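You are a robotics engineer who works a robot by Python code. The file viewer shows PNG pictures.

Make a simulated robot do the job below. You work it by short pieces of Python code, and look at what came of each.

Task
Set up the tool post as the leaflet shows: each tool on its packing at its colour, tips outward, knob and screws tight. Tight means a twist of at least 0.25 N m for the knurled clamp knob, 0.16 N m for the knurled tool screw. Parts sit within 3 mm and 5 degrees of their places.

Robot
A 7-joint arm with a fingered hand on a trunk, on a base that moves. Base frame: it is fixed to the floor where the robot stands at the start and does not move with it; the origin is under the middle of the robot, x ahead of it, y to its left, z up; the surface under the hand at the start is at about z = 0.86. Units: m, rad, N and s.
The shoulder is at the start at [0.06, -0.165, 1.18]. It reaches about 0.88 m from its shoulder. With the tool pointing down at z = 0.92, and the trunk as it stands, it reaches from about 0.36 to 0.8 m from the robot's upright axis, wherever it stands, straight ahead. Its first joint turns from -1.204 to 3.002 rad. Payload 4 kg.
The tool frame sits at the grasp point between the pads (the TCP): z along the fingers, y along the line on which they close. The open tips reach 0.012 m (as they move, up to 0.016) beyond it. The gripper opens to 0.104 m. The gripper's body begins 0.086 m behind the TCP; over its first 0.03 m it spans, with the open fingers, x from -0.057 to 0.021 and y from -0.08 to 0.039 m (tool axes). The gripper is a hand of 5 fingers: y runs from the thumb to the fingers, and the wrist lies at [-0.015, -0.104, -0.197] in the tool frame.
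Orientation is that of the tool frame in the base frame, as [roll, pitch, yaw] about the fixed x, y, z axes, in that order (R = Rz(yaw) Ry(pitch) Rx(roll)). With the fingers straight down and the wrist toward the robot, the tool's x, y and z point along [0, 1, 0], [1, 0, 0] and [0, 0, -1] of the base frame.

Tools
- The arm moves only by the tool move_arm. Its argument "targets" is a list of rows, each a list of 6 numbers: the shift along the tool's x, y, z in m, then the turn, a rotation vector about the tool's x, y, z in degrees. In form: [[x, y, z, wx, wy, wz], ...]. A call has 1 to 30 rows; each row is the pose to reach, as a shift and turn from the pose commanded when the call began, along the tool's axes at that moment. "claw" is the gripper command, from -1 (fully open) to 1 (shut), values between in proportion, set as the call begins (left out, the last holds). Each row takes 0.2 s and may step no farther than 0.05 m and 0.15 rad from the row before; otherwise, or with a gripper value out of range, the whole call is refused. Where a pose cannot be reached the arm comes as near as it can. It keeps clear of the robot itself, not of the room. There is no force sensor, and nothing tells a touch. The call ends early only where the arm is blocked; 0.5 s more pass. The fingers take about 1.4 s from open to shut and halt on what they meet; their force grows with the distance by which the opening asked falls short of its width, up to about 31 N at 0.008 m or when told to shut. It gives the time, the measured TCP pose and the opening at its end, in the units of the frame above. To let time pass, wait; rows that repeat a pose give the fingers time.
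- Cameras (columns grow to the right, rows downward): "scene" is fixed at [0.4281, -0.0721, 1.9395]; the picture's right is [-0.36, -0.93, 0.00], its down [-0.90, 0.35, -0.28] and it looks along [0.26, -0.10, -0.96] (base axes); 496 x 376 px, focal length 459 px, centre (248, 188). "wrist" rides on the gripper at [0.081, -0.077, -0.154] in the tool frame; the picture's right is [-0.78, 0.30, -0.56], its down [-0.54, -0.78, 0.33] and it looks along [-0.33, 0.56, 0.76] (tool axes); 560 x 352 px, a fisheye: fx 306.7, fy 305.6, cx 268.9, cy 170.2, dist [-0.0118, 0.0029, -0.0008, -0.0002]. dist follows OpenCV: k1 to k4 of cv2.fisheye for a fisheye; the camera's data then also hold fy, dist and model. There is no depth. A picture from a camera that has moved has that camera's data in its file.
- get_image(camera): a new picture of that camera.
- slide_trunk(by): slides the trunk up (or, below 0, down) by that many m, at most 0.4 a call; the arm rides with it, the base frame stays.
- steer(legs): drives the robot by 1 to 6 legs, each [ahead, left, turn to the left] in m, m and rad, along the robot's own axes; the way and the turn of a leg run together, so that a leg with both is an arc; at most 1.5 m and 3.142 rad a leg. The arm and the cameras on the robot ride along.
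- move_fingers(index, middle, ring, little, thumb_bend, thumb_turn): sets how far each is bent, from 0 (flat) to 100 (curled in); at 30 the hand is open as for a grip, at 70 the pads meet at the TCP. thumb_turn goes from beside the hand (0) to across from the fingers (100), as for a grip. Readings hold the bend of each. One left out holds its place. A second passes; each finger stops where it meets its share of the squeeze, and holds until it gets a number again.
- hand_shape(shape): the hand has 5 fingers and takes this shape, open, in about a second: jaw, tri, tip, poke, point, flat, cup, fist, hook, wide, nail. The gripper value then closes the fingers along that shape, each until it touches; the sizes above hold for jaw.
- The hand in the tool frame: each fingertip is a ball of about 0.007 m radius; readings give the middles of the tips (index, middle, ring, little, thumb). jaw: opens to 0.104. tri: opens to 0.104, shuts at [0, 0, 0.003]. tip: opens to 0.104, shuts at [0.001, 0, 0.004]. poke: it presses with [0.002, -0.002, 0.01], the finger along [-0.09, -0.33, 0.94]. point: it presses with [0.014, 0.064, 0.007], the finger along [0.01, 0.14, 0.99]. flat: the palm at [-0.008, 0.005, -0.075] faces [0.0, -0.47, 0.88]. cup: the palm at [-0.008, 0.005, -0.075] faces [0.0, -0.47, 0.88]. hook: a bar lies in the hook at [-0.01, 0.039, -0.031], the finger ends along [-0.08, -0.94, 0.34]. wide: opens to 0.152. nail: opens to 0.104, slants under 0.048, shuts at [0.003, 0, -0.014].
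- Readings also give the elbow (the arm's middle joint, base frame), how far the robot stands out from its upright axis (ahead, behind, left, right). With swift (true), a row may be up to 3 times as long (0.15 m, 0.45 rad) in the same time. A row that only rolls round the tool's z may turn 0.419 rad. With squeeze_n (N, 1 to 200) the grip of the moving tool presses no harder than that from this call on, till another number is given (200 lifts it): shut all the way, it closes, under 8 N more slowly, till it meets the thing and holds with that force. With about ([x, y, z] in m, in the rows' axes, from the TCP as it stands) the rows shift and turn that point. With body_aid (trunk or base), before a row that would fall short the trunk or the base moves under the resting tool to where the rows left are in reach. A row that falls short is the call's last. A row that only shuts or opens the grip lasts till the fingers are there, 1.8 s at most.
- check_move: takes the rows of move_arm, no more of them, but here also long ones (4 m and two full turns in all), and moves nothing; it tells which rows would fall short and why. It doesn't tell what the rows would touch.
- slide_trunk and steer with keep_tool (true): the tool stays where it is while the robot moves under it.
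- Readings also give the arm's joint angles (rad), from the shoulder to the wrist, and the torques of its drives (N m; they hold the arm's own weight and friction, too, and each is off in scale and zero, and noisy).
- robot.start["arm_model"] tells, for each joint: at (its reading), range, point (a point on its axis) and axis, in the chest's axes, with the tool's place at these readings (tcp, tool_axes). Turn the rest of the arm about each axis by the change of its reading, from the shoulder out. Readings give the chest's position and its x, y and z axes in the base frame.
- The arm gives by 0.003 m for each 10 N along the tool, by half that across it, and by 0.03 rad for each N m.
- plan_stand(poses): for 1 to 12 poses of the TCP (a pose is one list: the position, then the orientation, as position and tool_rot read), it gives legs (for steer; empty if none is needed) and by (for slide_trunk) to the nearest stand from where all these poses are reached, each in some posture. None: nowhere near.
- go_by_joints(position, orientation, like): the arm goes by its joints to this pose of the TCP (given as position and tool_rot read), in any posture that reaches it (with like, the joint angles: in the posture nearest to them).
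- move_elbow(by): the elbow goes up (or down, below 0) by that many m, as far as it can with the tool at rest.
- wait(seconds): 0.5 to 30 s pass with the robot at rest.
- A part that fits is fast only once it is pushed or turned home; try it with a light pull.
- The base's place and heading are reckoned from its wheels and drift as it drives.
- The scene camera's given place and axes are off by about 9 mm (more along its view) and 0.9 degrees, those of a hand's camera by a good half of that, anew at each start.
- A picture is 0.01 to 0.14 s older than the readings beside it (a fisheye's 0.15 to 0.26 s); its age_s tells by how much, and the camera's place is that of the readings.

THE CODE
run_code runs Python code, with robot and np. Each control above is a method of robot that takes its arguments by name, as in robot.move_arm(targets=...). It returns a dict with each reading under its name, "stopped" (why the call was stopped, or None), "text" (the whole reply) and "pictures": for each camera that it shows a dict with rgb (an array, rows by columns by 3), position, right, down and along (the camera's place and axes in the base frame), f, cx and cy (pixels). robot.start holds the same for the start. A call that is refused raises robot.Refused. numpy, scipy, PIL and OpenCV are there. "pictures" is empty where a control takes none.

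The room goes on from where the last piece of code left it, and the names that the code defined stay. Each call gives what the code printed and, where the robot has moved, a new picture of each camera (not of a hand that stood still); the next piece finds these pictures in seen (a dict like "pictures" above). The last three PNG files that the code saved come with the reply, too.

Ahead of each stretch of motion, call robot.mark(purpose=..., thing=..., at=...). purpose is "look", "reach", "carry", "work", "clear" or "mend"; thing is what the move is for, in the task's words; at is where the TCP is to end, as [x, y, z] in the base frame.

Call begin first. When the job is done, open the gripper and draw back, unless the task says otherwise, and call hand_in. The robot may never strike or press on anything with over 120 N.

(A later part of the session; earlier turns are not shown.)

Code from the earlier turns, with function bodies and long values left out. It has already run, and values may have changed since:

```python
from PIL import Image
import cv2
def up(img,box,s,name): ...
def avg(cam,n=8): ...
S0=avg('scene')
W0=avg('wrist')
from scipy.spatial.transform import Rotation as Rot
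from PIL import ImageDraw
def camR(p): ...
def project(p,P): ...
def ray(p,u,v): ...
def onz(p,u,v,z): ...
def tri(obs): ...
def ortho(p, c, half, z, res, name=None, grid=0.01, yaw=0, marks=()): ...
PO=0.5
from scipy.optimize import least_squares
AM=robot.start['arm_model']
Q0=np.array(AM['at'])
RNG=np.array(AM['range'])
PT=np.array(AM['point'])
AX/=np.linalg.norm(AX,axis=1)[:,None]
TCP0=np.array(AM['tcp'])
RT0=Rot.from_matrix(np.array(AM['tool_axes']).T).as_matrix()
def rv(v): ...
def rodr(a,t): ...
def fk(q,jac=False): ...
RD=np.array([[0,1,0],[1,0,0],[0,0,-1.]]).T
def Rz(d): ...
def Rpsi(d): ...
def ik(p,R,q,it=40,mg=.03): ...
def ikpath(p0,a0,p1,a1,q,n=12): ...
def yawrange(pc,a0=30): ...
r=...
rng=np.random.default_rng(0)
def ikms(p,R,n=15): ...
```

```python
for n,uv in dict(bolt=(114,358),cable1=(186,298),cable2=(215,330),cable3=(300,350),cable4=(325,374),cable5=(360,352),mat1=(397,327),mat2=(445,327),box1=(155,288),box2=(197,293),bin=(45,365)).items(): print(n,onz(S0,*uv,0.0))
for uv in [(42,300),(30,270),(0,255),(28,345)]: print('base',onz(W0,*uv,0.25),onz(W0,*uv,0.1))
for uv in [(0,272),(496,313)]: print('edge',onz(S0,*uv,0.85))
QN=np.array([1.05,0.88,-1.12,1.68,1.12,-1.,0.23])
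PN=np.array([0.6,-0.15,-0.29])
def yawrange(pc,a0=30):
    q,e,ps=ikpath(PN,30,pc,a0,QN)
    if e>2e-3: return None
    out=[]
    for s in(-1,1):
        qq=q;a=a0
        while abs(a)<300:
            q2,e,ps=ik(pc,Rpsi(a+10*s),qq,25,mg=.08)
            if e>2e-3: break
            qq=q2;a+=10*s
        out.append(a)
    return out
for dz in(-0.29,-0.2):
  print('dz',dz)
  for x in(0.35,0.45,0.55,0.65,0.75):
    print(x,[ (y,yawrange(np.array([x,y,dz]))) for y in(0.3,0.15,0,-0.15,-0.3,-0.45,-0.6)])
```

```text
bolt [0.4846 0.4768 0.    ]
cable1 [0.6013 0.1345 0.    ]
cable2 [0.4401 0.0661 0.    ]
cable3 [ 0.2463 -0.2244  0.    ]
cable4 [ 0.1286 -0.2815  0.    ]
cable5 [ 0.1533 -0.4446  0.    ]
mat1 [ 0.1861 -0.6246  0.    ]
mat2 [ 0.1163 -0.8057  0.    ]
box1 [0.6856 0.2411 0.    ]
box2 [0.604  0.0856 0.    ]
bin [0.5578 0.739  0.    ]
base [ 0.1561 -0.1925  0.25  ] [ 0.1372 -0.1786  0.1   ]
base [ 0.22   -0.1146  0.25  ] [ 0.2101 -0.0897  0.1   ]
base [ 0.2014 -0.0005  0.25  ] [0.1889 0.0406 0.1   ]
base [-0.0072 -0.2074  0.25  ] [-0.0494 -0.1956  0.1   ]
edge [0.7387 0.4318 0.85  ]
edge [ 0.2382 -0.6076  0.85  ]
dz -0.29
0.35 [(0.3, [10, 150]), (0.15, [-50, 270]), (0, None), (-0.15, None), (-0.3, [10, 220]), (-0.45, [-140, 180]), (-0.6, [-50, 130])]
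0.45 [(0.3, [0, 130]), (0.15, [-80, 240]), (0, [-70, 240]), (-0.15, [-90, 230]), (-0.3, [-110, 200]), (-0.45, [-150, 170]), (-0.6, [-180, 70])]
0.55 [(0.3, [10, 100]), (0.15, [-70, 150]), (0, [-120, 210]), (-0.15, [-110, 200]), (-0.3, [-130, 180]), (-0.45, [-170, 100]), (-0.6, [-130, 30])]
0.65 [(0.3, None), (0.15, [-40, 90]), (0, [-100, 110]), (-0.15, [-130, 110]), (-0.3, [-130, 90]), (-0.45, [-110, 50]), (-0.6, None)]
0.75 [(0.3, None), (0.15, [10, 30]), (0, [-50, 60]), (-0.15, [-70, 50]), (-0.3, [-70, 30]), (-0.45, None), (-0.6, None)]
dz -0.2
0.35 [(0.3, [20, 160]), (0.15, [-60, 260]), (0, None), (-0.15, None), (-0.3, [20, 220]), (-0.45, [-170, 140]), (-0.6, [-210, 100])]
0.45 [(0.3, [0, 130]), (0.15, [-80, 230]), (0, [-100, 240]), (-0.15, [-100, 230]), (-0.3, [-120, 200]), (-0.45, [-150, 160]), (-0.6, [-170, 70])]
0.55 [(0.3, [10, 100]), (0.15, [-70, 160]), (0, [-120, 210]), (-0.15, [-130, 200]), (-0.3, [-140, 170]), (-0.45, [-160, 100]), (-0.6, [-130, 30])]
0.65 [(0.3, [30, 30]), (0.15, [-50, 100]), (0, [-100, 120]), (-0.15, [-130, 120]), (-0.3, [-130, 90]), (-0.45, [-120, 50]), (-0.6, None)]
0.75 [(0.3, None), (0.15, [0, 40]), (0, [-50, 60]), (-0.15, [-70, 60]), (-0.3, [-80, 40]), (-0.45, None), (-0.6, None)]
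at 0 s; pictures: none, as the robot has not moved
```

```python
def zs(o,s): return lambda u,v:(o[0]+u/s,o[1]+v/s)
sc=zs((228,190),14);wb=zs((60,0),7);sb=zs((90,115),7);sc2=zs((260,115),7)
C={'bFL':(sc(168,100),wb(618,220)),'bFR':(sc(1033,165),wb(895,605)),'bNR':(sc(992,1038),wb(403,842)),'bNL':(sc(88,966),wb(137,375)),
'gFL':(sc(265,193),wb(612,243)),'gFR':(sc(927,240),wb(825,548)),'gNR':(sc(897,897),wb(440,710)),'gNL':(sc(208,845),wb(235,370)),
'cNL':(sc(400,665),wb(400,338)),'cNR':(sc(740,690),wb(510,518)),'cFR':(sc(755,365),wb(705,440)),
'hFR':(sc(688,421),wb(648,420)),'hNL':(sc(466,612),wb(461,358)),'stud':(sc(588,462),wb(588,300)),
'y1':(sc(925,447),wb(718,632)),'y2':(sc(1008,452),wb(742,672)),'y3':(sc(995,742),wb(582,745)),'y4':(sc(915,735),wb(555,703)),
'r1':(sc(400,905),wb(268,493)),'r2':(sc(692,925),wb(357,648)),'r3':(sc(688,1005),wb(315,668)),'r4':(sc(393,982),wb(226,512)),
'pin1':(sb(1155,312),wb(943,178)),'pin2':(sc2(139,325),wb(1055,322)),
'pFR':(sb(926,610),wb(509,132)),'pNR':(sb(921,838),wb(270,214)),'pNL':(sb(686,836),wb(149,40)),'pC':(sb(803,714),wb(337,47)),
'gp':(sb(977,336),wb(800,92)),'gtip':(sc2(490,218),wb(1385,632)),
'lugY':(sc(875,435),wb(710,548)),'lugR':(sc(683,838),wb(412,560)),
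's1':(sc2(526,930),(169.3,137.8)),'s2':(sc2(719,944),(193,171.5)),'s3':(sc2(913,959),(217.5,205.5)),'s4':(sc2(1108,972),(242,239.5)),'wash':(sc2(1143,1137),(222,272)),
}
def adj(p,x):
    q=dict(p);R=camR(p)@rv(x[3:6]);q['position']=p['position']+camR(p)@x[:3];q['right'],q['down'],q['along']=R.T;return q
def res(x):
    s=adj(S0,x[:6]);w=adj(W0,x[6:12]);r=[]
    for k,(a,b) in C.items():
        X,e=tri([(s,*a),(w,*b)]);r+=list(e[0]/0.3)+list(e[1]/0.5)
        if k=='wash': r.append((X[2]-0.863)/0.003)
    return np.r_[r,x[:3]/0.007,x[3:6]/0.01,x[6:9]/0.003,x[9:12]/0.005]
o=least_squares(res,np.zeros(12),x_scale=0.01);print(o.x,o.cost)
s=adj(S0,o.x[:6]);w=adj(W0,o.x[6:12])
PX={k:tri([(s,*a),(w,*b)])[0] for k,(a,b) in C.items()}
c=np.mean([PX[k] for k in('gFL','gFR','gNR','gNL')],0);d=PX['gFL']+PX['gFR']-PX['gNL']-PX['gNR'];ya=np.degrees(np.arctan2(d[1],d[0]));print(c,ya)
for k,X in PX.items(): print(k,X,(Rz(-ya)@(X-[c[0],c[1],0.86])*1000).round(1))
```

```text
[-0.0102 -0.0012  0.0004  0.0089 -0.0129 -0.0122  0.0004  0.002   0.0009 -0.0028 -0.0013  0.0037] 20.589955056616763
[ 0.6216 -0.1745  0.8803] -25.06236820944206
bFL [ 0.7214 -0.138   0.8639] [75.  75.3  3.9]
bFR [ 0.6573 -0.273   0.869 ] [ 74.1 -74.1   9. ]
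bNR [ 0.5213 -0.2108  0.8658] [-75.5 -75.3   5.8]
bNL [ 0.5851 -0.0747  0.8654] [-75.3  75.    5.4]
gFL [ 0.6961 -0.1473  0.8806] [56.  56.2 20.6]
gFR [ 0.649  -0.2494  0.8812] [ 56.6 -56.2  21.2]
gNR [ 0.5463 -0.2019  0.8819] [-56.6 -56.7  21.9]
gNL [ 0.5948 -0.0994  0.8775] [-56.   56.7  17.5]
cNL [ 0.6067 -0.1374  0.9085] [-29.1  27.3  48.5]
cNR [ 0.5847 -0.1884  0.9039] [-27.5 -28.2  43.9]
cFR [ 0.6343 -0.211   0.9061] [ 27.  -27.7  46.1]
hFR [ 0.6292 -0.197   0.9064] [ 16.5 -17.2  46.4]
hNL [ 0.6119 -0.1515  0.9076] [-18.5  16.8  47.6]
stud [ 0.6218 -0.1746  0.9388] [ 0.2  0.  78.8]
y1 [ 0.6189 -0.239   0.866 ] [ 24.9 -59.5   6. ]
y2 [ 0.6127 -0.251   0.8668] [ 24.3 -73.1   6.8]
y3 [ 0.5673 -0.2303  0.8684] [-25.5 -73.5   8.4]
y4 [ 0.5732 -0.2184  0.8677] [-25.2 -60.2   7.7]
r1 [ 0.576  -0.1268  0.869 ] [-61.5  24.    9. ]
r2 [ 0.5563 -0.1713  0.8661] [-60.5 -24.7   6.1]
r3 [ 0.5444 -0.1663  0.8669] [-73.4 -25.2   6.9]
r4 [ 0.5649 -0.1216  0.8684] [-73.8  23.9   8.4]
pin1 [ 0.7931 -0.2036  0.8832] [167.7  46.3  23.2]
pin2 [ 0.7673 -0.2589  0.884 ] [167.7 -14.7  24. ]
pFR [ 0.7241 -0.0938  0.8664] [ 58.7 116.6   6.4]
pNR [ 0.649  -0.0657  0.8681] [-21.2 110.2   8.1]
pNL [0.6775 0.0085 0.8676] [-26.9 189.5   7.6]
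pC [ 0.7003 -0.0425  0.8817] [ 15.4 152.9  21.7]
gp [ 0.8142 -0.1444  0.8618] [161.8 108.9   1.8]
gtip [ 0.7691 -0.3963  0.8593] [ 227.6 -138.4   -0.7]
lugY [ 0.6191 -0.2275  0.8918] [ 20.2 -49.   31.8]
lugR [ 0.5676 -0.1732  0.8916] [-49.4 -21.7  31.6]
s1 [ 0.524  -0.2966  0.9046] [ -36.6 -151.9   44.6]
s2 [ 0.4983 -0.3531  0.9041] [ -36.  -214.    44.1]
s3 [ 0.4723 -0.4096  0.9033] [ -35.6 -276.2   43.3]
s4 [ 0.447  -0.4693  0.896 ] [ -33.3 -340.9   36. ]
wash [ 0.3943 -0.4696  0.8642] [ -80.9 -363.6    4.2]
at 0 s; pictures: none, as the robot has not moved
```

```python
def poseR(r): return Rot.from_euler('xyz',r['tool_rot']).as_matrix()
CMD=[np.array(robot.start['position']),poseR(robot.start)]
def row(p,R,base=None):
    p0,R0=base or CMD
    return list(R0.T@(np.array(p)-p0))+list(np.degrees(Rot.from_matrix(R0.T@R).as_rotvec()))
b=np.array([0.27,0.19,0])
def chk(L):
    r=robot.check_move(targets=[row(p,R) for p,R in L]); print(r['text'].split('\n')[0])
chk([(np.array([0.968,0.058,0.95])-b,Rpsi(70)),(np.array([0.968,0.058,0.865])-b,Rpsi(70))])
chk([(np.array([0.85,-0.11,0.95])-b,Rpsi(22)),(np.array([0.85,-0.11,0.865])-b,Rpsi(22))])
P0=np.array([0.6216,-0.1745,0.89])
for a in(-25,65,155,-115):
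    y=Rz(a)[:,0];x=Rz(a)[:,1]
    chk([(P0-b+[0,0,.08],Rpsi(a/2)),(P0-b-0.037*y-0.06*x+[0,0,.05],Rpsi(a)),(P0-b-0.037*y-0.06*x,Rpsi(a))])
    p=P0-b-0.037*y-0.06*x-[0,0,1.18]
    q,e,ps=ikpath(PN,30,p,a,QN,20);print(a,q.round(2),round(e,4),ps[3].round(2))
```

```text
every row is in reach
every row is in reach
every row is in reach
-25 [ 0.73  2.07 -1.42  2.43  0.45 -0.66  1.57] 0.0 [-0.04 -0.47  0.11]
every row is in reach
65 [ 0.71  1.66 -1.06  1.64  2.31 -1.04 -1.45] 0.0 [ 0.06 -0.5   0.02]
every row is in reach
155 [ 1.12  1.13 -1.24  1.54  1.88 -1.92 -2.25] 0.0001 [ 0.21 -0.46 -0.06]
would fall short: row 2, 3 (row 2: joint 7 at its end (1 is at the shoulder); short by 0.01 m and 0.122 rad; another posture of the arm reaches the last pose; with body_aid the robot looks for a place from which the rows are in reach)
-115 [ 1.38  1.3  -1.7   2.29  1.26 -1.98  2.97] 0.0332 [ 0.17 -0.48 -0.02]
at 0 s; pictures: scene, wrist
```

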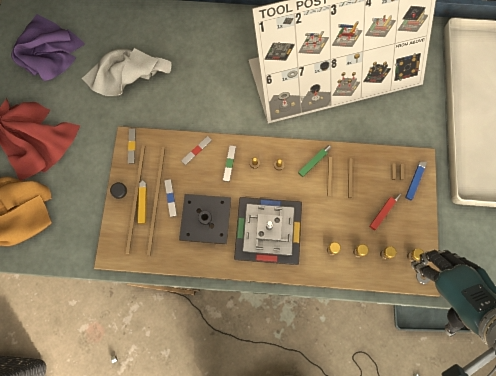

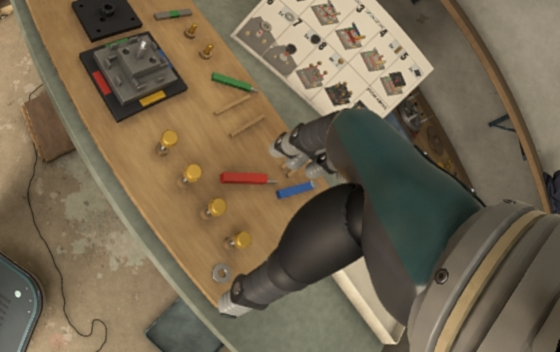

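```python
SC=s
ends=dict(yp=[sb(294,95),sb(287,339)],rp=[sb(838,160),sb(655,334)],gp=[sb(1000,215),sb(954,464)],bp=[sb(544,453),sb(582,710)],
 yt=[sb(368,503),sb(360,758),sb(368,457)],gt=[sc2(460,250),sc2(285,417),sc2(490,218)],rt=[sc2(938,585),sc2(788,792),sc2(986,554)],bt=[sc2(1133,363),sc2(1042,587),sc2(1145,327)])
PART={}
for k,e in ends.items():
    z=0.865 if k[1]=='p' else 0.874
    P=[onz(SC,*uv,z) for uv in e];d=P[0]-P[1];PART[k]=P
    print(k,np.array(P)[:,:2].round(4).tolist(),round(np.linalg.norm(d),4),round(np.degrees(np.arctan2(d[1],d[0])),1))
print('knob',onz(SC,*sb(200,528),0.88))
print(tri([(SC,156,289),(w,72,140)]))
b=np.array([0.27,0.24,0])
chk([(np.array([0.98,0.06,0.95])-b,Rpsi(70)),(np.array([0.98,0.06,0.865])-b,Rpsi(70))])
for a in(-25,65,155):
    y=Rz(a)[:,0];x=Rz(a)[:,1]
    chk([(P0-b+[0,0,.08],Rpsi(a/2)),(P0-b-0.037*y-0.06*x+[0,0,.05],Rpsi(a)),(P0-b-0.037*y-0.06*x,Rpsi(a))])
```

```text
yp [[0.9872, 0.058], [0.8974, 0.0865]] 0.0942 -17.6
rp [[0.894, -0.1194], [0.8536, -0.0369]] 0.0919 -63.9
gp [[0.8535, -0.167], [0.7709, -0.1204]] 0.0948 -29.5
bp [[0.8249, 0.0134], [0.732, 0.0288]] 0.0942 -9.4
yt [[0.8256, 0.0755], [0.7398, 0.1037], [0.8417, 0.0708]] 0.0903 -18.2
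gt [[0.7572, -0.3774], [0.721, -0.296], [0.7646, -0.3921]] 0.0891 -66.1
rt [[0.587, -0.4827], [0.5391, -0.4045], [0.5913, -0.5029]] 0.0917 -58.5
bt [[0.6363, -0.581], [0.574, -0.5157], [0.6469, -0.5909]] 0.0903 -46.4
knob [0.8349 0.1317 0.88  ]
(array([ 0.7543,  0.181 , -0.0658]), [array([ 17.5944, -16.7726]), array([-19.6671,  -4.2432])])
every row is in reach
every row is in reach
every row is in reach
every row is in reach
at 0 s; pictures: scene, wrist
```

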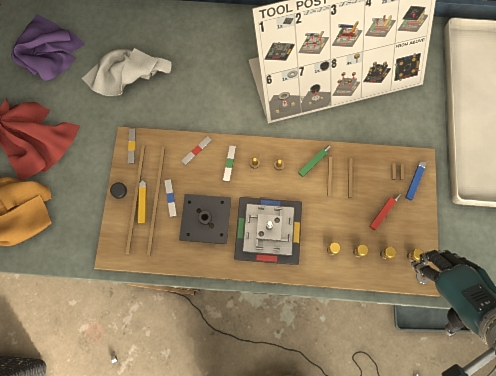

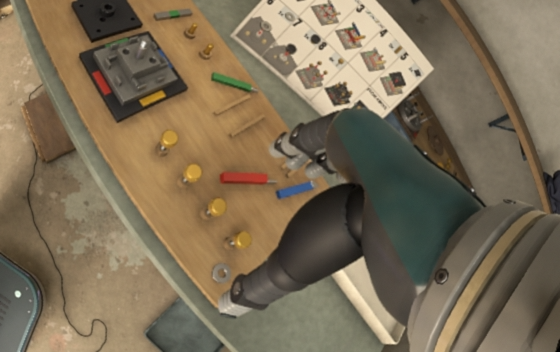

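```python
LOG=[]
def show(r,keys=('t','position','tool_rot','width','bend','fingertips','joint angles','joint torques','elbow','robot x, y, heading','chest position','stopped')):
    for k in keys:
        if k in r: print(k,r[k])
robot.mark(purpose='reach',thing='red packing',at=[0.645,-0.12,1.15])
r=robot.steer(legs=[[0.28,0.25,0.0]]);print(r['text'])
r=robot.hand_shape(shape='nail');print(r['text'])
```

```text
t: 2.9
position: [0.6462, -0.1235, 1.1497]
tool_rot: [-3.141, -0.001, 1.563]
width: 0.1037
shape: jaw
bend: [30.0, 30.0, 30.0, 30.0, 30.0, 97.0]
fingertips: [[0.0066, 0.0569, 0.0029], [-0.0107, 0.0592, 0.0041], [-0.0286, 0.0591, 0.0003], [-0.0428, 0.057, -0.0195], [0.0005, -0.0591, 0.0022]]
joint angles: [0.721, 2.189, -0.463, 2.182, 1.95, -0.96, 0.318]
joint torques: [3.0, 6.89, 5.76, -4.42, -0.08, 1.03, -0.16]
elbow: [0.2263, -0.1985, 1.3335]
trunk travel left (down, up): [-0.675, 0.235]
robot x, y, heading: [0.2848, 0.25, -0.007]
stands out: [0.443, 0.24, 0.24, 0.527]
chest position: [0.2847, 0.246, 1.1797]
chest axes: [[1.0, -0.0077, -0.0006], [0.0077, 1.0, 0.0035], [0.0005, -0.0035, 1.0]]
t: 3.8
position: [0.6461, -0.1237, 1.1499]
tool_rot: [3.141, -0.001, 1.562]
width: 0.0979
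shape: nail
bend: [31.0, 92.0, 94.0, 92.0, 33.0, 97.0]
fingertips: [[-0.0006, 0.0574, 0.0022], [-0.0094, -0.0031, -0.045], [-0.0244, -0.0068, -0.0531], [-0.0355, -0.0085, -0.0549], [0.0005, -0.0591, 0.0022]]
joint angles: [0.721, 2.19, -0.463, 2.182, 1.951, -0.96, 0.316]
joint torques: [2.27, 6.73, 6.09, -4.15, -0.14, 0.96, -0.14]
elbow: [0.2258, -0.1954, 1.3367]
trunk travel left (down, up): [-0.675, 0.235]
robot x, y, heading: [0.2851, 0.2503, -0.007]
stands out: [0.433, 0.24, 0.24, 0.527]
chest position: [0.2848, 0.2461, 1.1797]
chest axes: [[1.0, -0.0078, -0.0003], [0.0078, 1.0, 0.0037], [0.0003, -0.0037, 1.0]]
at 4 s; pictures: scene, wrist
```

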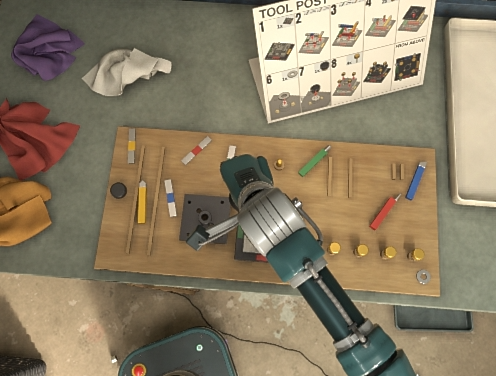

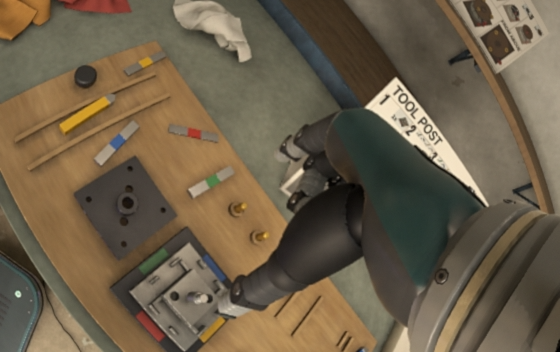

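```python
def snap(n=10,scene=False):
    ims=[];ps=[]
    for i in range(n):
        r=robot.get_image(camera='scene' if scene else 'wrist')
        p=r['pictures']['scene' if scene else 'wrist']; ims.append(p['rgb'].astype(np.float32));ps.append(p)
    p=dict(p);m=np.mean(ims,axis=0);p['rgb']=np.clip(m+.5,0,255).astype(np.uint8);p['f32']=m
    p['read']={k:v for k,v in r.items() if k not in('pictures','text')}
    p['posstd']=np.std([q['position'] for q in ps],axis=0)
    return p
W1=snap(16);print(W1['read'],W1['posstd'],W1['position'])
up(W1['rgb'],(100,220,260,352),8,'a.png')
up(W1['rgb'],(50,40,280,260),5,'b.png')
up(W1['rgb'],(200,100,380,330),5,'c.png')
```

```text
{'stopped': None, 'taken': ''} [0. 0. 0.] [ 0.5711 -0.0414  1.3044]
at 6 s; pictures: a.png, b.png, c.png
```

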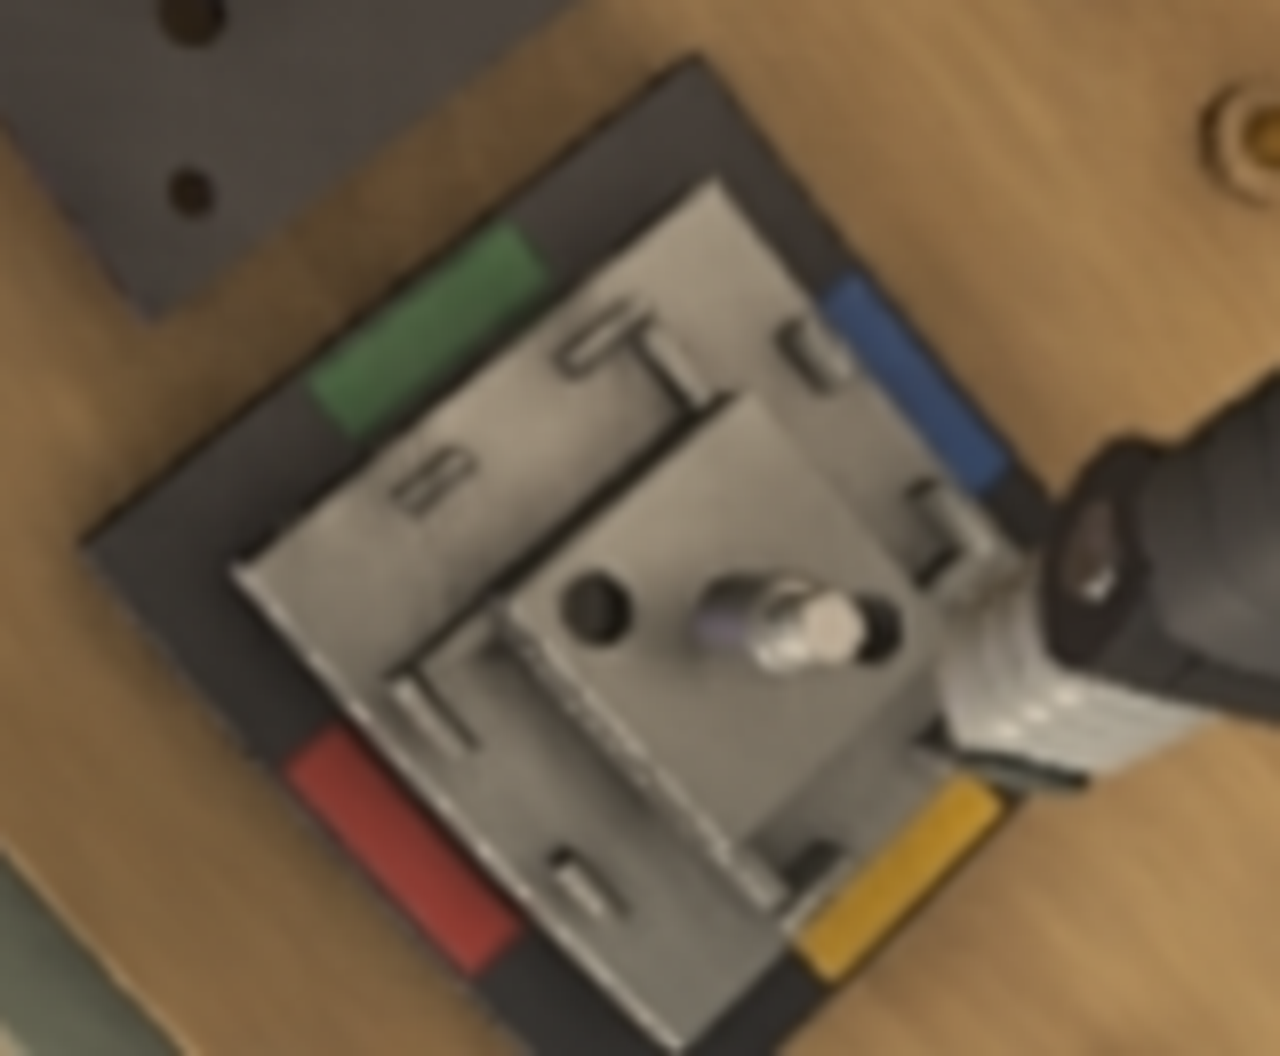

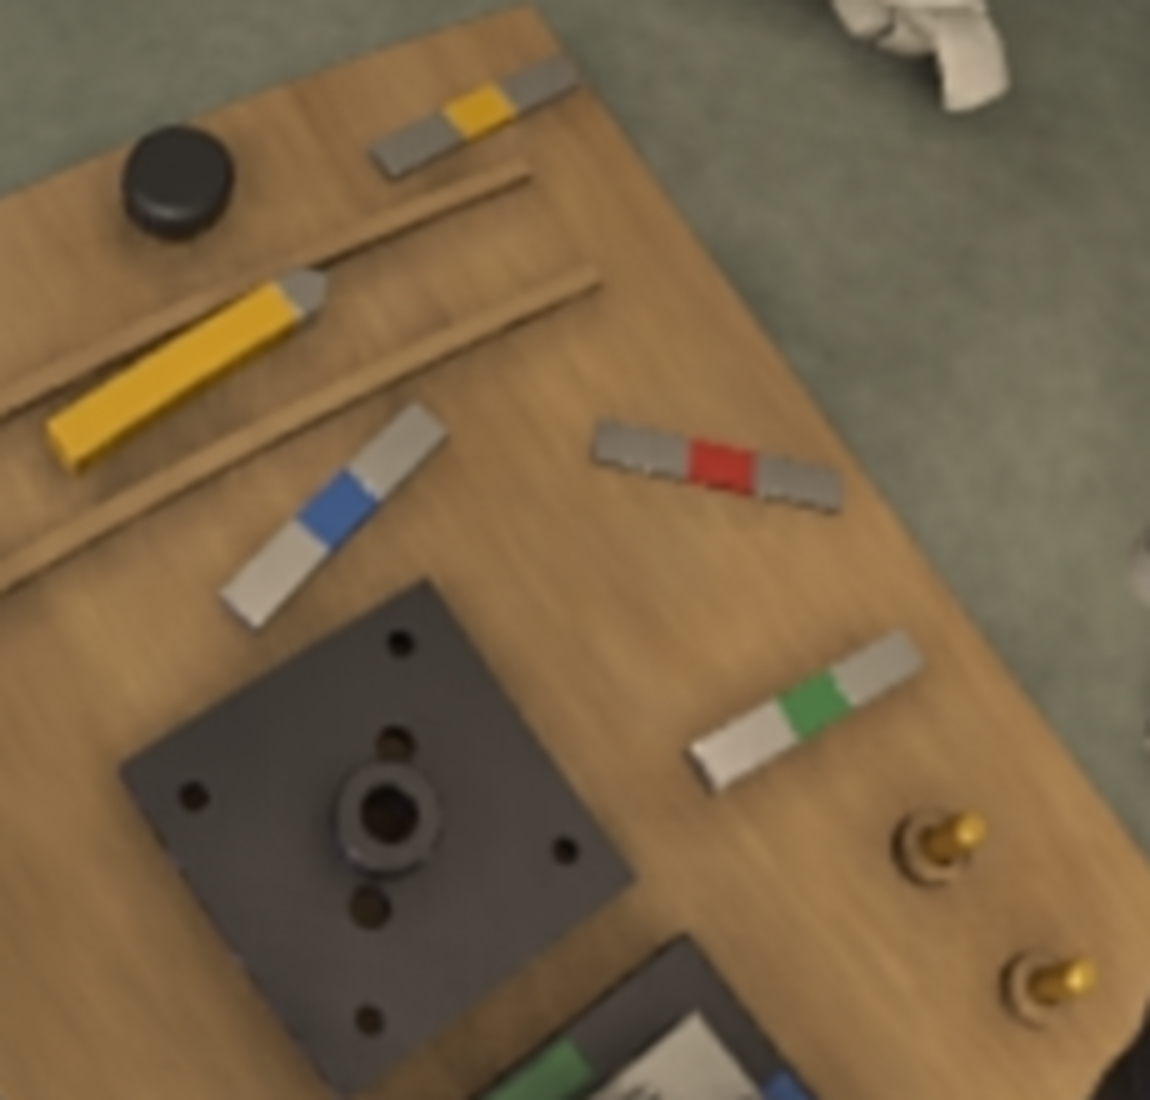

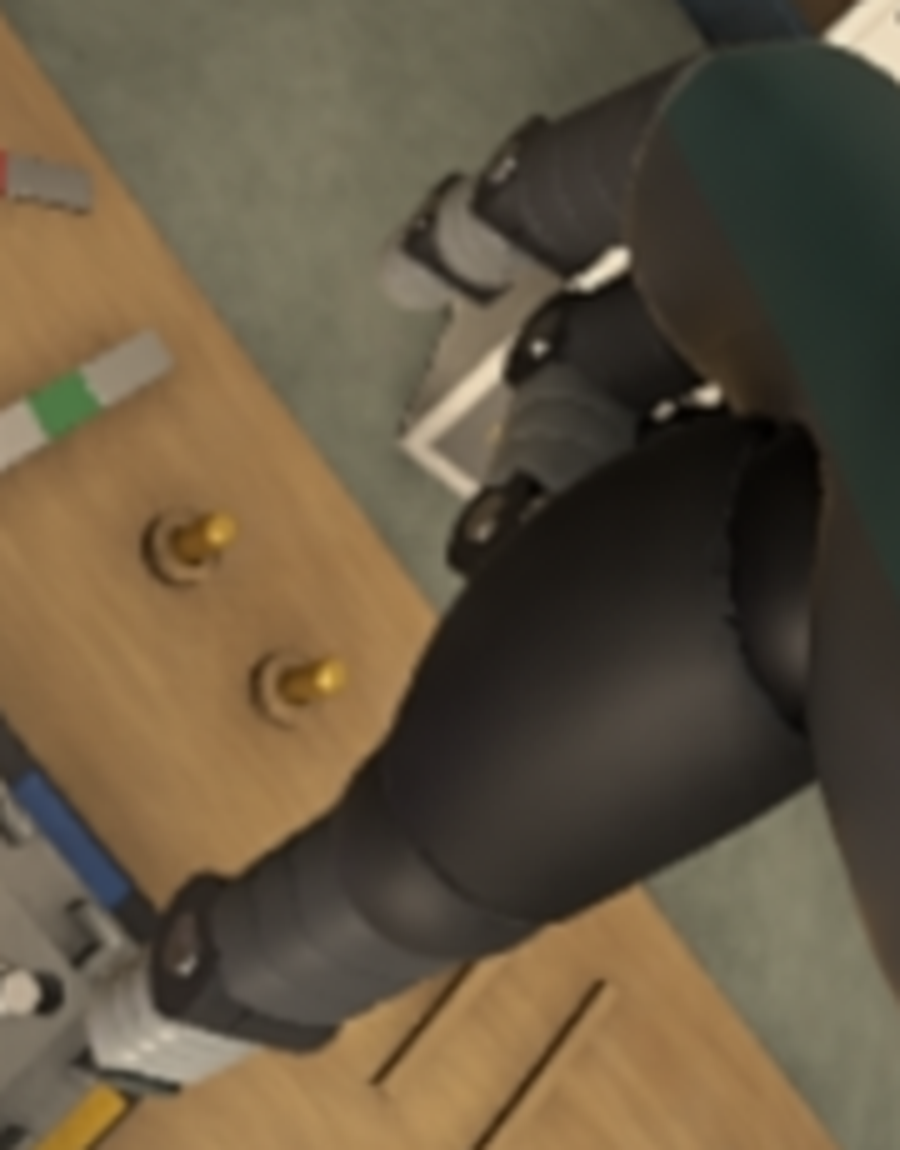

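```python
from scipy.ndimage import map_coordinates, gaussian_filter
def T4(x,y,z,yaw=0,rx=0,ry=0):
    T=np.eye(4);T[:3,:3]=Rz(yaw)@rodr(np.array([0,1.,0]),np.radians(ry))@rodr(np.array([1.,0,0]),np.radians(rx));T[:3,3]=x,y,z;return T
def tf(T,P): return np.asarray(P)@T[:3,:3].T+T[:3,3]
def rect(x0,x1,y0,y1,z,n=10,m=0.12):
    c=np.array([[x0,y0,z],[x1,y0,z],[x1,y1,z],[x0,y1,z]]);P=[];D=[];N=[]
    nn=n if hasattr(n,'__len__') else (n,n,n,n)
    for i in range(4):
        a,b=c[i],c[(i+1)%4];d=(b-a)/np.linalg.norm(b-a)
        for t in np.linspace(m,1-m,nn[i]): P.append(a+(b-a)*t);D.append(d);N.append([d[1],-d[0],0])
    return np.array(P),np.array(D),np.array(N)
def circ(cx,cy,z,r,n=16):
    a=np.arange(n)*2*np.pi/n;N=np.c_[np.cos(a),np.sin(a),0*a]
    return N*r+[cx,cy,z],np.c_[-np.sin(a),np.cos(a),0*a],N
def cat(L): return tuple(np.concatenate([l[i] for l in L]) for i in range(len(L[0])))
def kind(e,k): return (e[0],e[1],e[2],np.full(len(e[0]),k))
# kinds: 0 always, 1 only where the side faces away (top silhouette), 2 only where the side faces the camera (foot line)
def rotE(e,a): R=Rz(a);return (e[0]@R.T,e[1]@R.T,e[2]@R.T,e[3])
def postE(g):
    L=[kind(rect(-g['b'],g['b'],-g['b'],g['b'],g['bz'],14),1),kind(rect(-g['b'],g['b'],-g['b'],g['b'],0,14),2),
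       kind(rect(-g['p'],g['p'],-g['p'],g['p'],g['pz'],14),1),kind(rect(-g['p'],g['p'],-g['p'],g['p'],g['pz'],14),3)]
    for a in(0,90,180,270): L.append(rotE(kind(rect(g['m0'],g['m1'],-g['mw'],g['mw'],g['bz']+.0003,(3,7,3,7),.25),0),a))
    for sg in(1,-1): L.append(kind(circ(sg*g['h'],-sg*g['h'],g['cz'],g['hr'],12),0))
    L.append(kind(rect(-g['c'],g['c'],-g['c'],g['c'],g['cz'],8),0))
    return cat(L)
def postB(g):
    B=[(-g['p'],g['p'],-g['p'],g['p'],0,g['pz']),(-g['c'],g['c'],-g['c'],g['c'],0,g['cz']),(-.007,.007,-.007,.007,0,.08)]
    for a in(0,90,180,270):
        for bx in[(-.0505,-.047,.013,.0275),(-.0505,-.047,-.0275,-.013),(-.047,-.027,.0235,.0275)]:
            c=np.array([[bx[0],bx[2],0],[bx[1],bx[3],0]])@Rz(a).T
            B.append((c[:,0].min(),c[:,0].max(),c[:,1].min(),c[:,1].max(),0,g['pz']+.011))
    return B
def hidden(T,boxes,P,cam,pad=0.0):
    Ti=np.linalg.inv(T);o=tf(Ti,P);c=tf(Ti,cam);d=c-o;L=np.linalg.norm(d,axis=1);d=d/L[:,None];h=np.zeros(len(P),bool)
    for b in boxes:
        lo=np.array(b[0::2])-pad;hi=np.array(b[1::2])+pad
        with np.errstate(all='ignore'):
            t0=(lo-o)/d;t1=(hi-o)/d
        tn=np.minimum(t0,t1).max(1);tx=np.maximum(t0,t1).min(1)
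        h|=(tx>np.maximum(tn,0)+1e-4)&(tx>0.0012+3*pad)
    return h
def barE(L,Wd,H,band=None):
    E=[kind(rect(-L/2,L/2,-Wd/2,Wd/2,H,(14,4,14,4),.1),1),kind(rect(-L/2,L/2,-Wd/2,Wd/2,0,(14,4,14,4),.1),2)]
    if band:
        e=rect(-band/2,band/2,-Wd/2,Wd/2,H,(0,5,0,5),.2);E.append(kind(e,0))
    return cat(E)
def wE(T,e): return (tf(T,e[0]),e[1]@T[:3,:3].T,e[2]@T[:3,:3].T,e[3])
def handmask(p):
    m=np.zeros((352,560),np.uint8)
    if p.get('model')!='fisheye': return np.zeros(p['rgb'].shape[:2],np.uint8) if 'mask' not in p else p['mask']
    cv2.fillPoly(m,[np.array([(322,135),(335,106),(370,106),(430,150),(490,200),(560,195),(560,352),(405,352),(400,320),(375,295),(362,258),(330,280),(290,250),(285,205),(297,160)],np.int32)],1)
    for poly in p.get('polys',[]): cv2.fillPoly(m,[np.array(poly,np.int32)],1)
    return m
def search(p,e,occ=(),rad=2.5,thr=4):
    P,D,N,K=e;cam=p['position'];v=cam-P;v/=np.linalg.norm(v,axis=1)[:,None];f=(v*N).sum(1)
    ok=np.where(K==1,f<0.02,np.where(K==2,f>0.02,np.where(K==3,f>9,True)))
    for T,B in occ: ok&=~hidden(T,B,P,cam)
    uv=project(p,P);t=project(p,P+D*1e-4)-uv;t/=np.linalg.norm(t,axis=1)[:,None];n=np.c_[t[:,1],-t[:,0]]
    H,Wd=p['rgb'].shape[:2];ok&=(uv[:,0]>4)&(uv[:,0]<Wd-4)&(uv[:,1]>4)&(uv[:,1]<H-4)&((P-cam)@p['along']>0.02)
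    m=cv2.dilate(handmask(p),np.ones((7,7),np.uint8));ii=np.where(ok)[0]
    ii=ii[m[uv[ii,1].astype(int),uv[ii,0].astype(int)]==0]
    if 'sm' not in p: p['sm']=gaussian_filter(p['f32'],(0.5,0.5,0))
    ss=np.arange(-rad-.5,rad+.51,.1);out=[]
    if len(ii)==0: return ii,np.zeros((0,2)),np.zeros((0,2))
    G=uv[ii,None,None]+n[ii,None,None]*ss[None,:,None,None]+t[ii,None,None]*np.array([-1,0,1.])[None,None,:,None]
    pr=np.stack([map_coordinates(p['sm'][...,c],[G[...,1]-PO,G[...,0]-PO],order=3,mode='nearest').mean(2) for c in range(3)],-1)
    g=np.linalg.norm(pr[:,10:]-pr[:,:-10],axis=2);sv=ss[5:-5]
    gw=g*np.exp(-.5*(sv/(rad*1.0))**2)
    keep=[];off=[]
    for k in range(len(ii)):
        pk=[j for j in range(1,len(sv)-1) if g[k,j]>=g[k,j-1] and g[k,j]>g[k,j+1] and g[k,j]>thr]
        if pk: j=max(pk,key=lambda j:gw[k,j]);keep.append(k);off.append(sv[j])
    ii=ii[keep];return ii,uv[ii]+n[ii]*np.array(off).reshape(-1,1),n[ii]
def overlay(p,pts,box,s,name,meas=None):
    im=Image.fromarray(p['rgb']).crop(box);im=im.resize((im.width*s,im.height*s),Image.BICUBIC);d=ImageDraw.Draw(im)
    for u,v in project(p,pts): x=(u-box[0])*s;y=(v-box[1])*s;d.ellipse([x-1.5,y-1.5,x+1.5,y+1.5],fill=(0,255,255))
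    if meas is not None:
        for u,v in meas: x=(u-box[0])*s;y=(v-box[1])*s;d.ellipse([x-1,y-1,x+1,y+1],fill=(255,0,255))
    if name: im.save(name)
    return im
# manual points for a first three-picture fit
wa=zs((100,220),8);wc=zs((50,40),5)
C1={'bFL':wa(696,55),'bNL':wa(80,545),'gFL':wa(716,178),'gNL':wa(234,570),'gNR':wa(680,1054),'hNL':wa(596,608),'stud':wa(832,627),'y3':wa(833,982),'y2':wa(1005,812),
'r1':wa(334,727),'r2':wa(520,928),'r3':wa(472,976),'r4':wa(286,772),'lugR':wa(590,890),'pin1':wc(970,831),'pin2':wc(1078,975),'pFR':wc(566,850),'pNR':wc(369,1020),'pNL':wc(194,796),'pC':wc(389,814),'gp':wc(814,704),'cNR':wa(730,852)}
C2={'ypc':(sb(291,215),wc(479,111)),'rpc':(sb(748,247),wc(722,468)),'bpc':(sb(564,579),wc(337,510)),'pFL':(sb(696,610),wc(400,642)),'knob':(sb(199,527),wc(178,175)),'bdFL':(sb(196,79),wc(534,5))}
def drift(p,d):
    q=dict(p);R=rodr(np.array([0,0,1.]),d[2]);c=np.array([.28,.25,0]);q['position']=R@(p['position']-c)+c+[d[0],d[1],0]
    for k in('right','down','along'): q[k]=R@p[k]
    return q
def cams(x): return adj(S0,x[:6]),drift(adj(W0,x[6:12]),x[12:15]),adj(W1,x[6:12])
def allobs(x):
    s,w0,w1=cams(x);O={}
    for k,(a,b) in C.items(): O[k]=[(s,*a),(w0,*b)]+([(w1,*C1[k])] if k in C1 else [])
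    for k,(a,b) in C2.items(): O[k]=[(s,*a),(w1,*b)]
    return O
def res(x):
    r=[]
    for k,ob in allobs(x).items():
        X,e=tri(ob);r+=list(np.concatenate(e)/0.4)
        if k in('wash','ypc','rpc','bpc','gp'): r.append((X[2]-0.864)/0.003)
    return np.r_[r,x[:3]/0.009,x[3:6]/0.01,x[6:9]/0.003,x[9:12]/0.005,x[12:14]/0.006,x[14]/0.01]
o=least_squares(res,np.zeros(15),x_scale=0.01,loss='soft_l1');print(o.x,o.cost);XB=o.x
PX={k:tri(ob)[0] for k,ob in allobs(o.x).items()}
c=np.mean([PX[k] for k in('gFL','gFR','gNR','gNL')],0);d=PX['gFL']+PX['gFR']-PX['gNL']-PX['gNR'];ya=np.degrees(np.arctan2(d[1],d[0]));print(c,ya)
for k,X in PX.items(): print(k,X,(Rz(-ya)@(X-[c[0],c[1],0.86])*1000).round(1))
```

```text
[-0.0071 -0.0038 -0.0004  0.0026 -0.0123 -0.0064 -0.0004  0.0011  0.0006  0.0024  0.0001  0.0041 -0.0049 -0.0009 -0.0064] 28.541181919213656
[ 0.6154 -0.1756  0.8831] -25.23322899032744
bFL [ 0.7149 -0.1397  0.8674] [74.7 74.9  7.4]
bFR [ 0.6506 -0.274   0.8719] [ 73.8 -74.   11.9]
bNR [ 0.5154 -0.2114  0.8677] [-75.2 -75.    7.7]
bNL [ 0.5795 -0.0759  0.8681] [-75.   74.9   8.1]
gFL [ 0.6902 -0.1489  0.8834] [56.3 56.1 23.4]
gFR [ 0.6426 -0.2505  0.8838] [ 56.5 -56.1  23.8]
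gNR [ 0.5402 -0.2027  0.8844] [-56.5 -56.5  24.4]
gNL [ 0.5886 -0.1005  0.8806] [-56.3  56.5  20.6]
cNL [ 0.6012 -0.1386  0.9105] [-28.6  27.5  50.5]
cNR [ 0.5783 -0.1895  0.9068] [-27.7 -28.4  46.8]
cFR [ 0.6283 -0.2122  0.9083] [ 27.2 -27.5  48.3]
hFR [ 0.6233 -0.1982  0.9087] [ 16.8 -17.   48.7]
hNL [ 0.6068 -0.1524  0.9091] [-17.7  17.3  49.1]
stud [ 0.6158 -0.1767  0.9426] [ 0.8 -0.8 82.6]
y1 [ 0.6125 -0.2399  0.8687] [ 24.8 -59.4   8.7]
y2 [ 0.6057 -0.2519  0.8703] [ 23.8 -73.1  10.3]
y3 [ 0.5617 -0.2311  0.8698] [-24.9 -73.1   9.8]
y4 [ 0.5671 -0.2192  0.8699] [-25.1 -60.    9.9]
r1 [ 0.5705 -0.1278  0.8713] [-61.   24.1  11.3]
r2 [ 0.5503 -0.1723  0.8688] [-60.3 -24.7   8.8]
r3 [ 0.5386 -0.1672  0.8695] [-73.1 -25.1   9.5]
r4 [ 0.5593 -0.1229  0.871 ] [-73.2  23.8  11. ]
pin1 [ 0.7857 -0.2056  0.8874] [166.8  45.6  27.4]
pin2 [ 0.7603 -0.2602  0.8871] [167.2 -14.7  27.1]
pFR [ 0.7182 -0.0955  0.8696] [ 58.8 116.3   9.6]
pNR [ 0.6437 -0.067   0.8705] [-20.7 110.4  10.5]
pNL [0.6726 0.0069 0.8704] [-26.1 189.5  10.4]
pC [ 0.6949 -0.0443  0.8846] [ 15.9 152.7  24.6]
gp [ 0.8071 -0.1464  0.8659] [161.  108.2   5.9]
gtip [ 0.7606 -0.3971  0.8636] [ 225.8 -138.4    3.6]
lugY [ 0.6129 -0.2285  0.8942] [ 20.3 -48.9  34.2]
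lugR [ 0.5622 -0.1741  0.8931] [-48.8 -21.3  33.1]
s1 [ 0.5179 -0.2972  0.906 ] [ -36.4 -151.5   46. ]
s2 [ 0.4919 -0.3536  0.9054] [ -35.8 -213.6   45.4]
s3 [ 0.4656 -0.4099  0.9045] [ -35.6 -275.8   44.5]
s4 [ 0.4399 -0.4692  0.8973] [ -33.6 -340.4   37.3]
wash [ 0.3872 -0.4688  0.8666] [ -81.4 -362.5    6.6]
ypc [0.9391 0.069  0.8625] [188.5 359.3   2.5]
rpc [ 0.8711 -0.0812  0.8573] [191.1 194.4  -2.7]
bpc [0.7739 0.0184 0.8655] [ 60.7 243.1   5.5]
pFL [ 0.7439 -0.0215  0.877 ] [ 50.5 194.2  17. ]
knob [0.8303 0.1283 0.8839] [ 64.9 366.6  23.9]
bdFL [1.0068 0.0866 0.8549] [242.3 404.1  -5.1]
at 6 s; pictures: none, as the robot has not moved
```

```python
G=dict(b=.075,bz=.008,p=.0565,pz=.023,m0=.060,m1=.073,mw=.0246,h=.0172,hr=.0055,c=.0277,cz=.047)
gk=list(G)
s_,w0_,w1_=cams(XB)
W1['polys']=[[(215,292),(290,235),(330,280),(260,320),(215,322)],[(272,150),(300,120),(335,110),(335,170),(280,170)]]
def unp(y): return T4(y[0],y[1],y[2],y[3]),dict(zip(gk,y[4:4+len(gk)])),y[4+len(gk):]
y=np.r_[0.6154,-0.1756,0.861,-25.2,[G[k] for k in gk],XB]
for it,rad in enumerate((2,1.5,1.2)):
    T,g,x=unp(y);cs=cams(x);M=[search(c_,wE(T,postE(g)),[(T,postB(g))],rad) for c_ in cs]
    def res2(y):
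        T,g,x=unp(y);P=tf(T,postE(g)[0]);r=[((project(c_,P[m[0]])-m[1])*m[2]).sum(1)/0.3 for c_,m in zip(cams(x),M)]
        return np.concatenate(r+[res(x)*0.7,[(y[2]-.861)/.003]])
    o=least_squares(res2,y,x_scale=np.r_[[.001]*3,.5,[.001]*len(gk),[.002]*15],loss='soft_l1',max_nfev=12);y=o.x
T,g,XB=unp(y);print(y[:4],{k:round(v*1000,1) for k,v in g.items()},XB,[len(m[0]) for m in M]);TP=T;G=g
cs=cams(XB)
overlay(cs[2],tf(T,postE(g)[0])[M[2][0]],(100,220,260,352),8,'a.png',M[2][1])
ims=[ortho(c_,T[:2,3],0.07,T[2,3]+g['pz']+0.011,0.0002,'t.png',grid=0.01,yaw=np.radians(y[3])) for c_ in cs]
I=Image.new('RGB',(2100,700));[I.paste(m,(700*i,0)) for i,m in enumerate(ims)];I.save('b.png')
```

```text
[  0.616   -0.177    0.8602 -25.0993] {'b': np.float64(76.0), 'bz': np.float64(8.6), 'p': np.float64(55.9), 'pz': np.float64(24.3), 'm0': np.float64(59.8), 'm1': np.float64(73.0), 'mw': np.float64(24.2), 'h': np.float64(17.2), 'hr': np.float64(6.0), 'c': np.float64(28.4), 'cz': np.float64(47.3)} [-0.0118 -0.0088 -0.0014 -0.0004 -0.007  -0.007  -0.0007  0.0018  0.001   0.0044  0.0038  0.0031 -0.005  -0.0009 -0.0061] [232, 186, 166]
at 6 s; pictures: a.png, t.png
```

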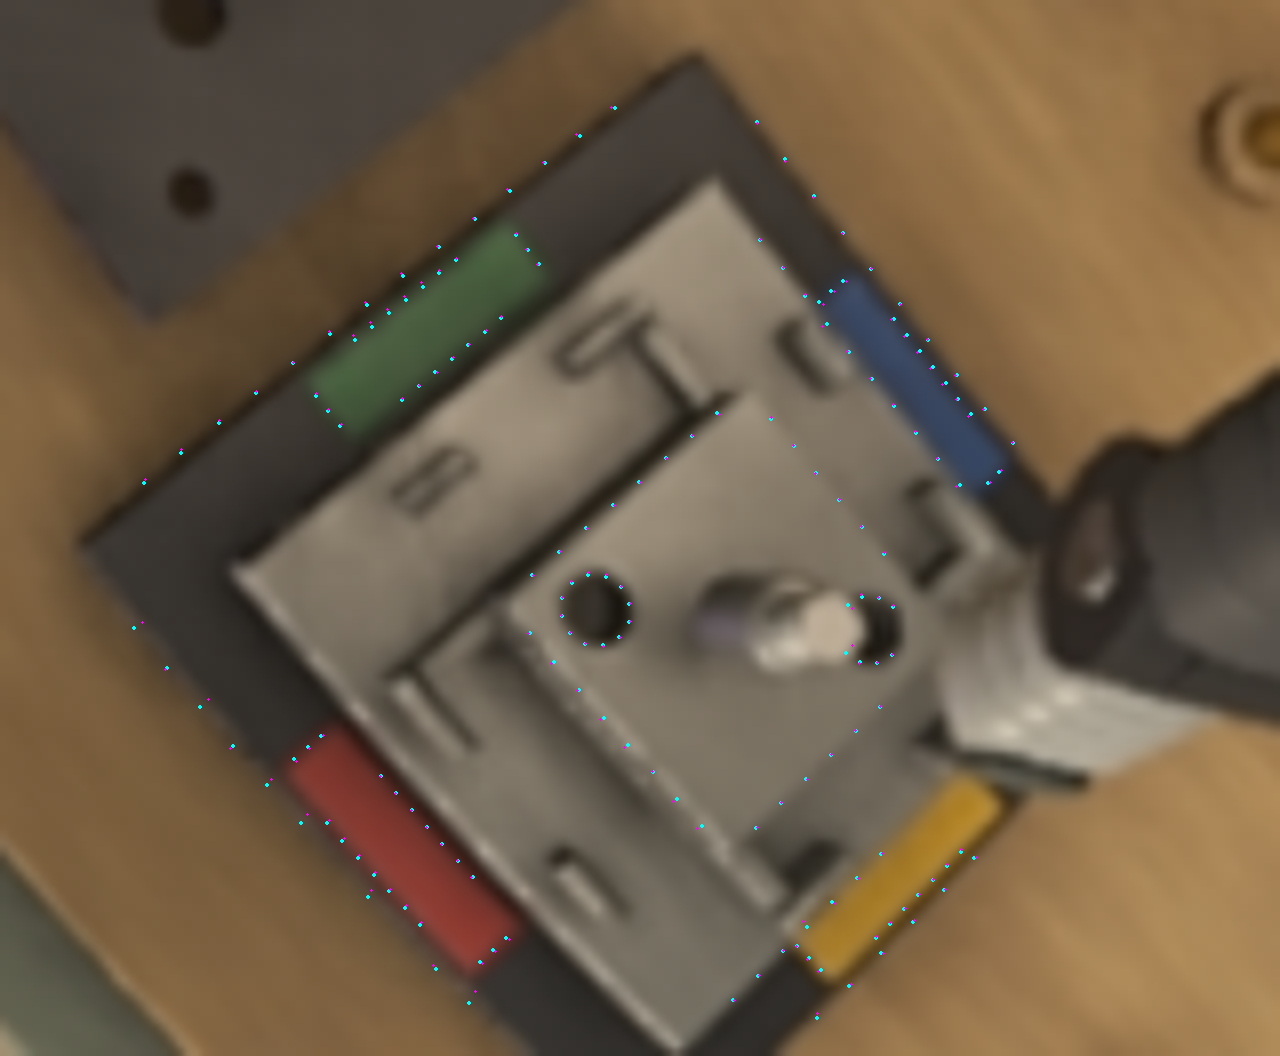

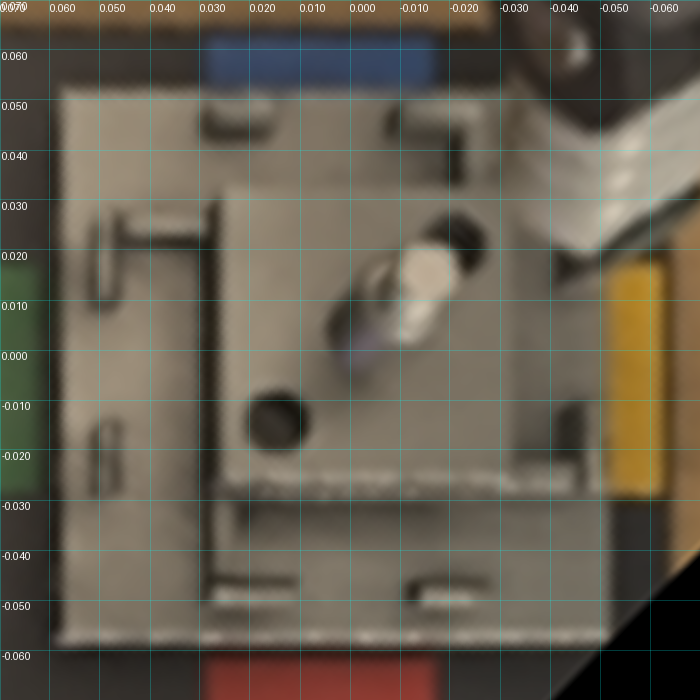

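```python
def tile(ims,name,cols=None):
    cols=cols or len(ims);w=max(m.width for m in ims);h=max(m.height for m in ims);rows=(len(ims)+cols-1)//cols
    I=Image.new('RGB',(w*cols,h*rows));[I.paste(m,(w*(i%cols),h*(i//cols))) for i,m in enumerate(ims)];I.save(name)
YP=np.radians(y[3])
ims=[ortho(c_,TP[:2,3],0.065,TP[2,3]+G['pz']+0.008,0.00018,'/tmp/t.png',grid=0.01,yaw=YP) for c_ in cs]
tile(ims,'b.png',2)
```

```text
at 6 s; pictures: t.png, b.png
```

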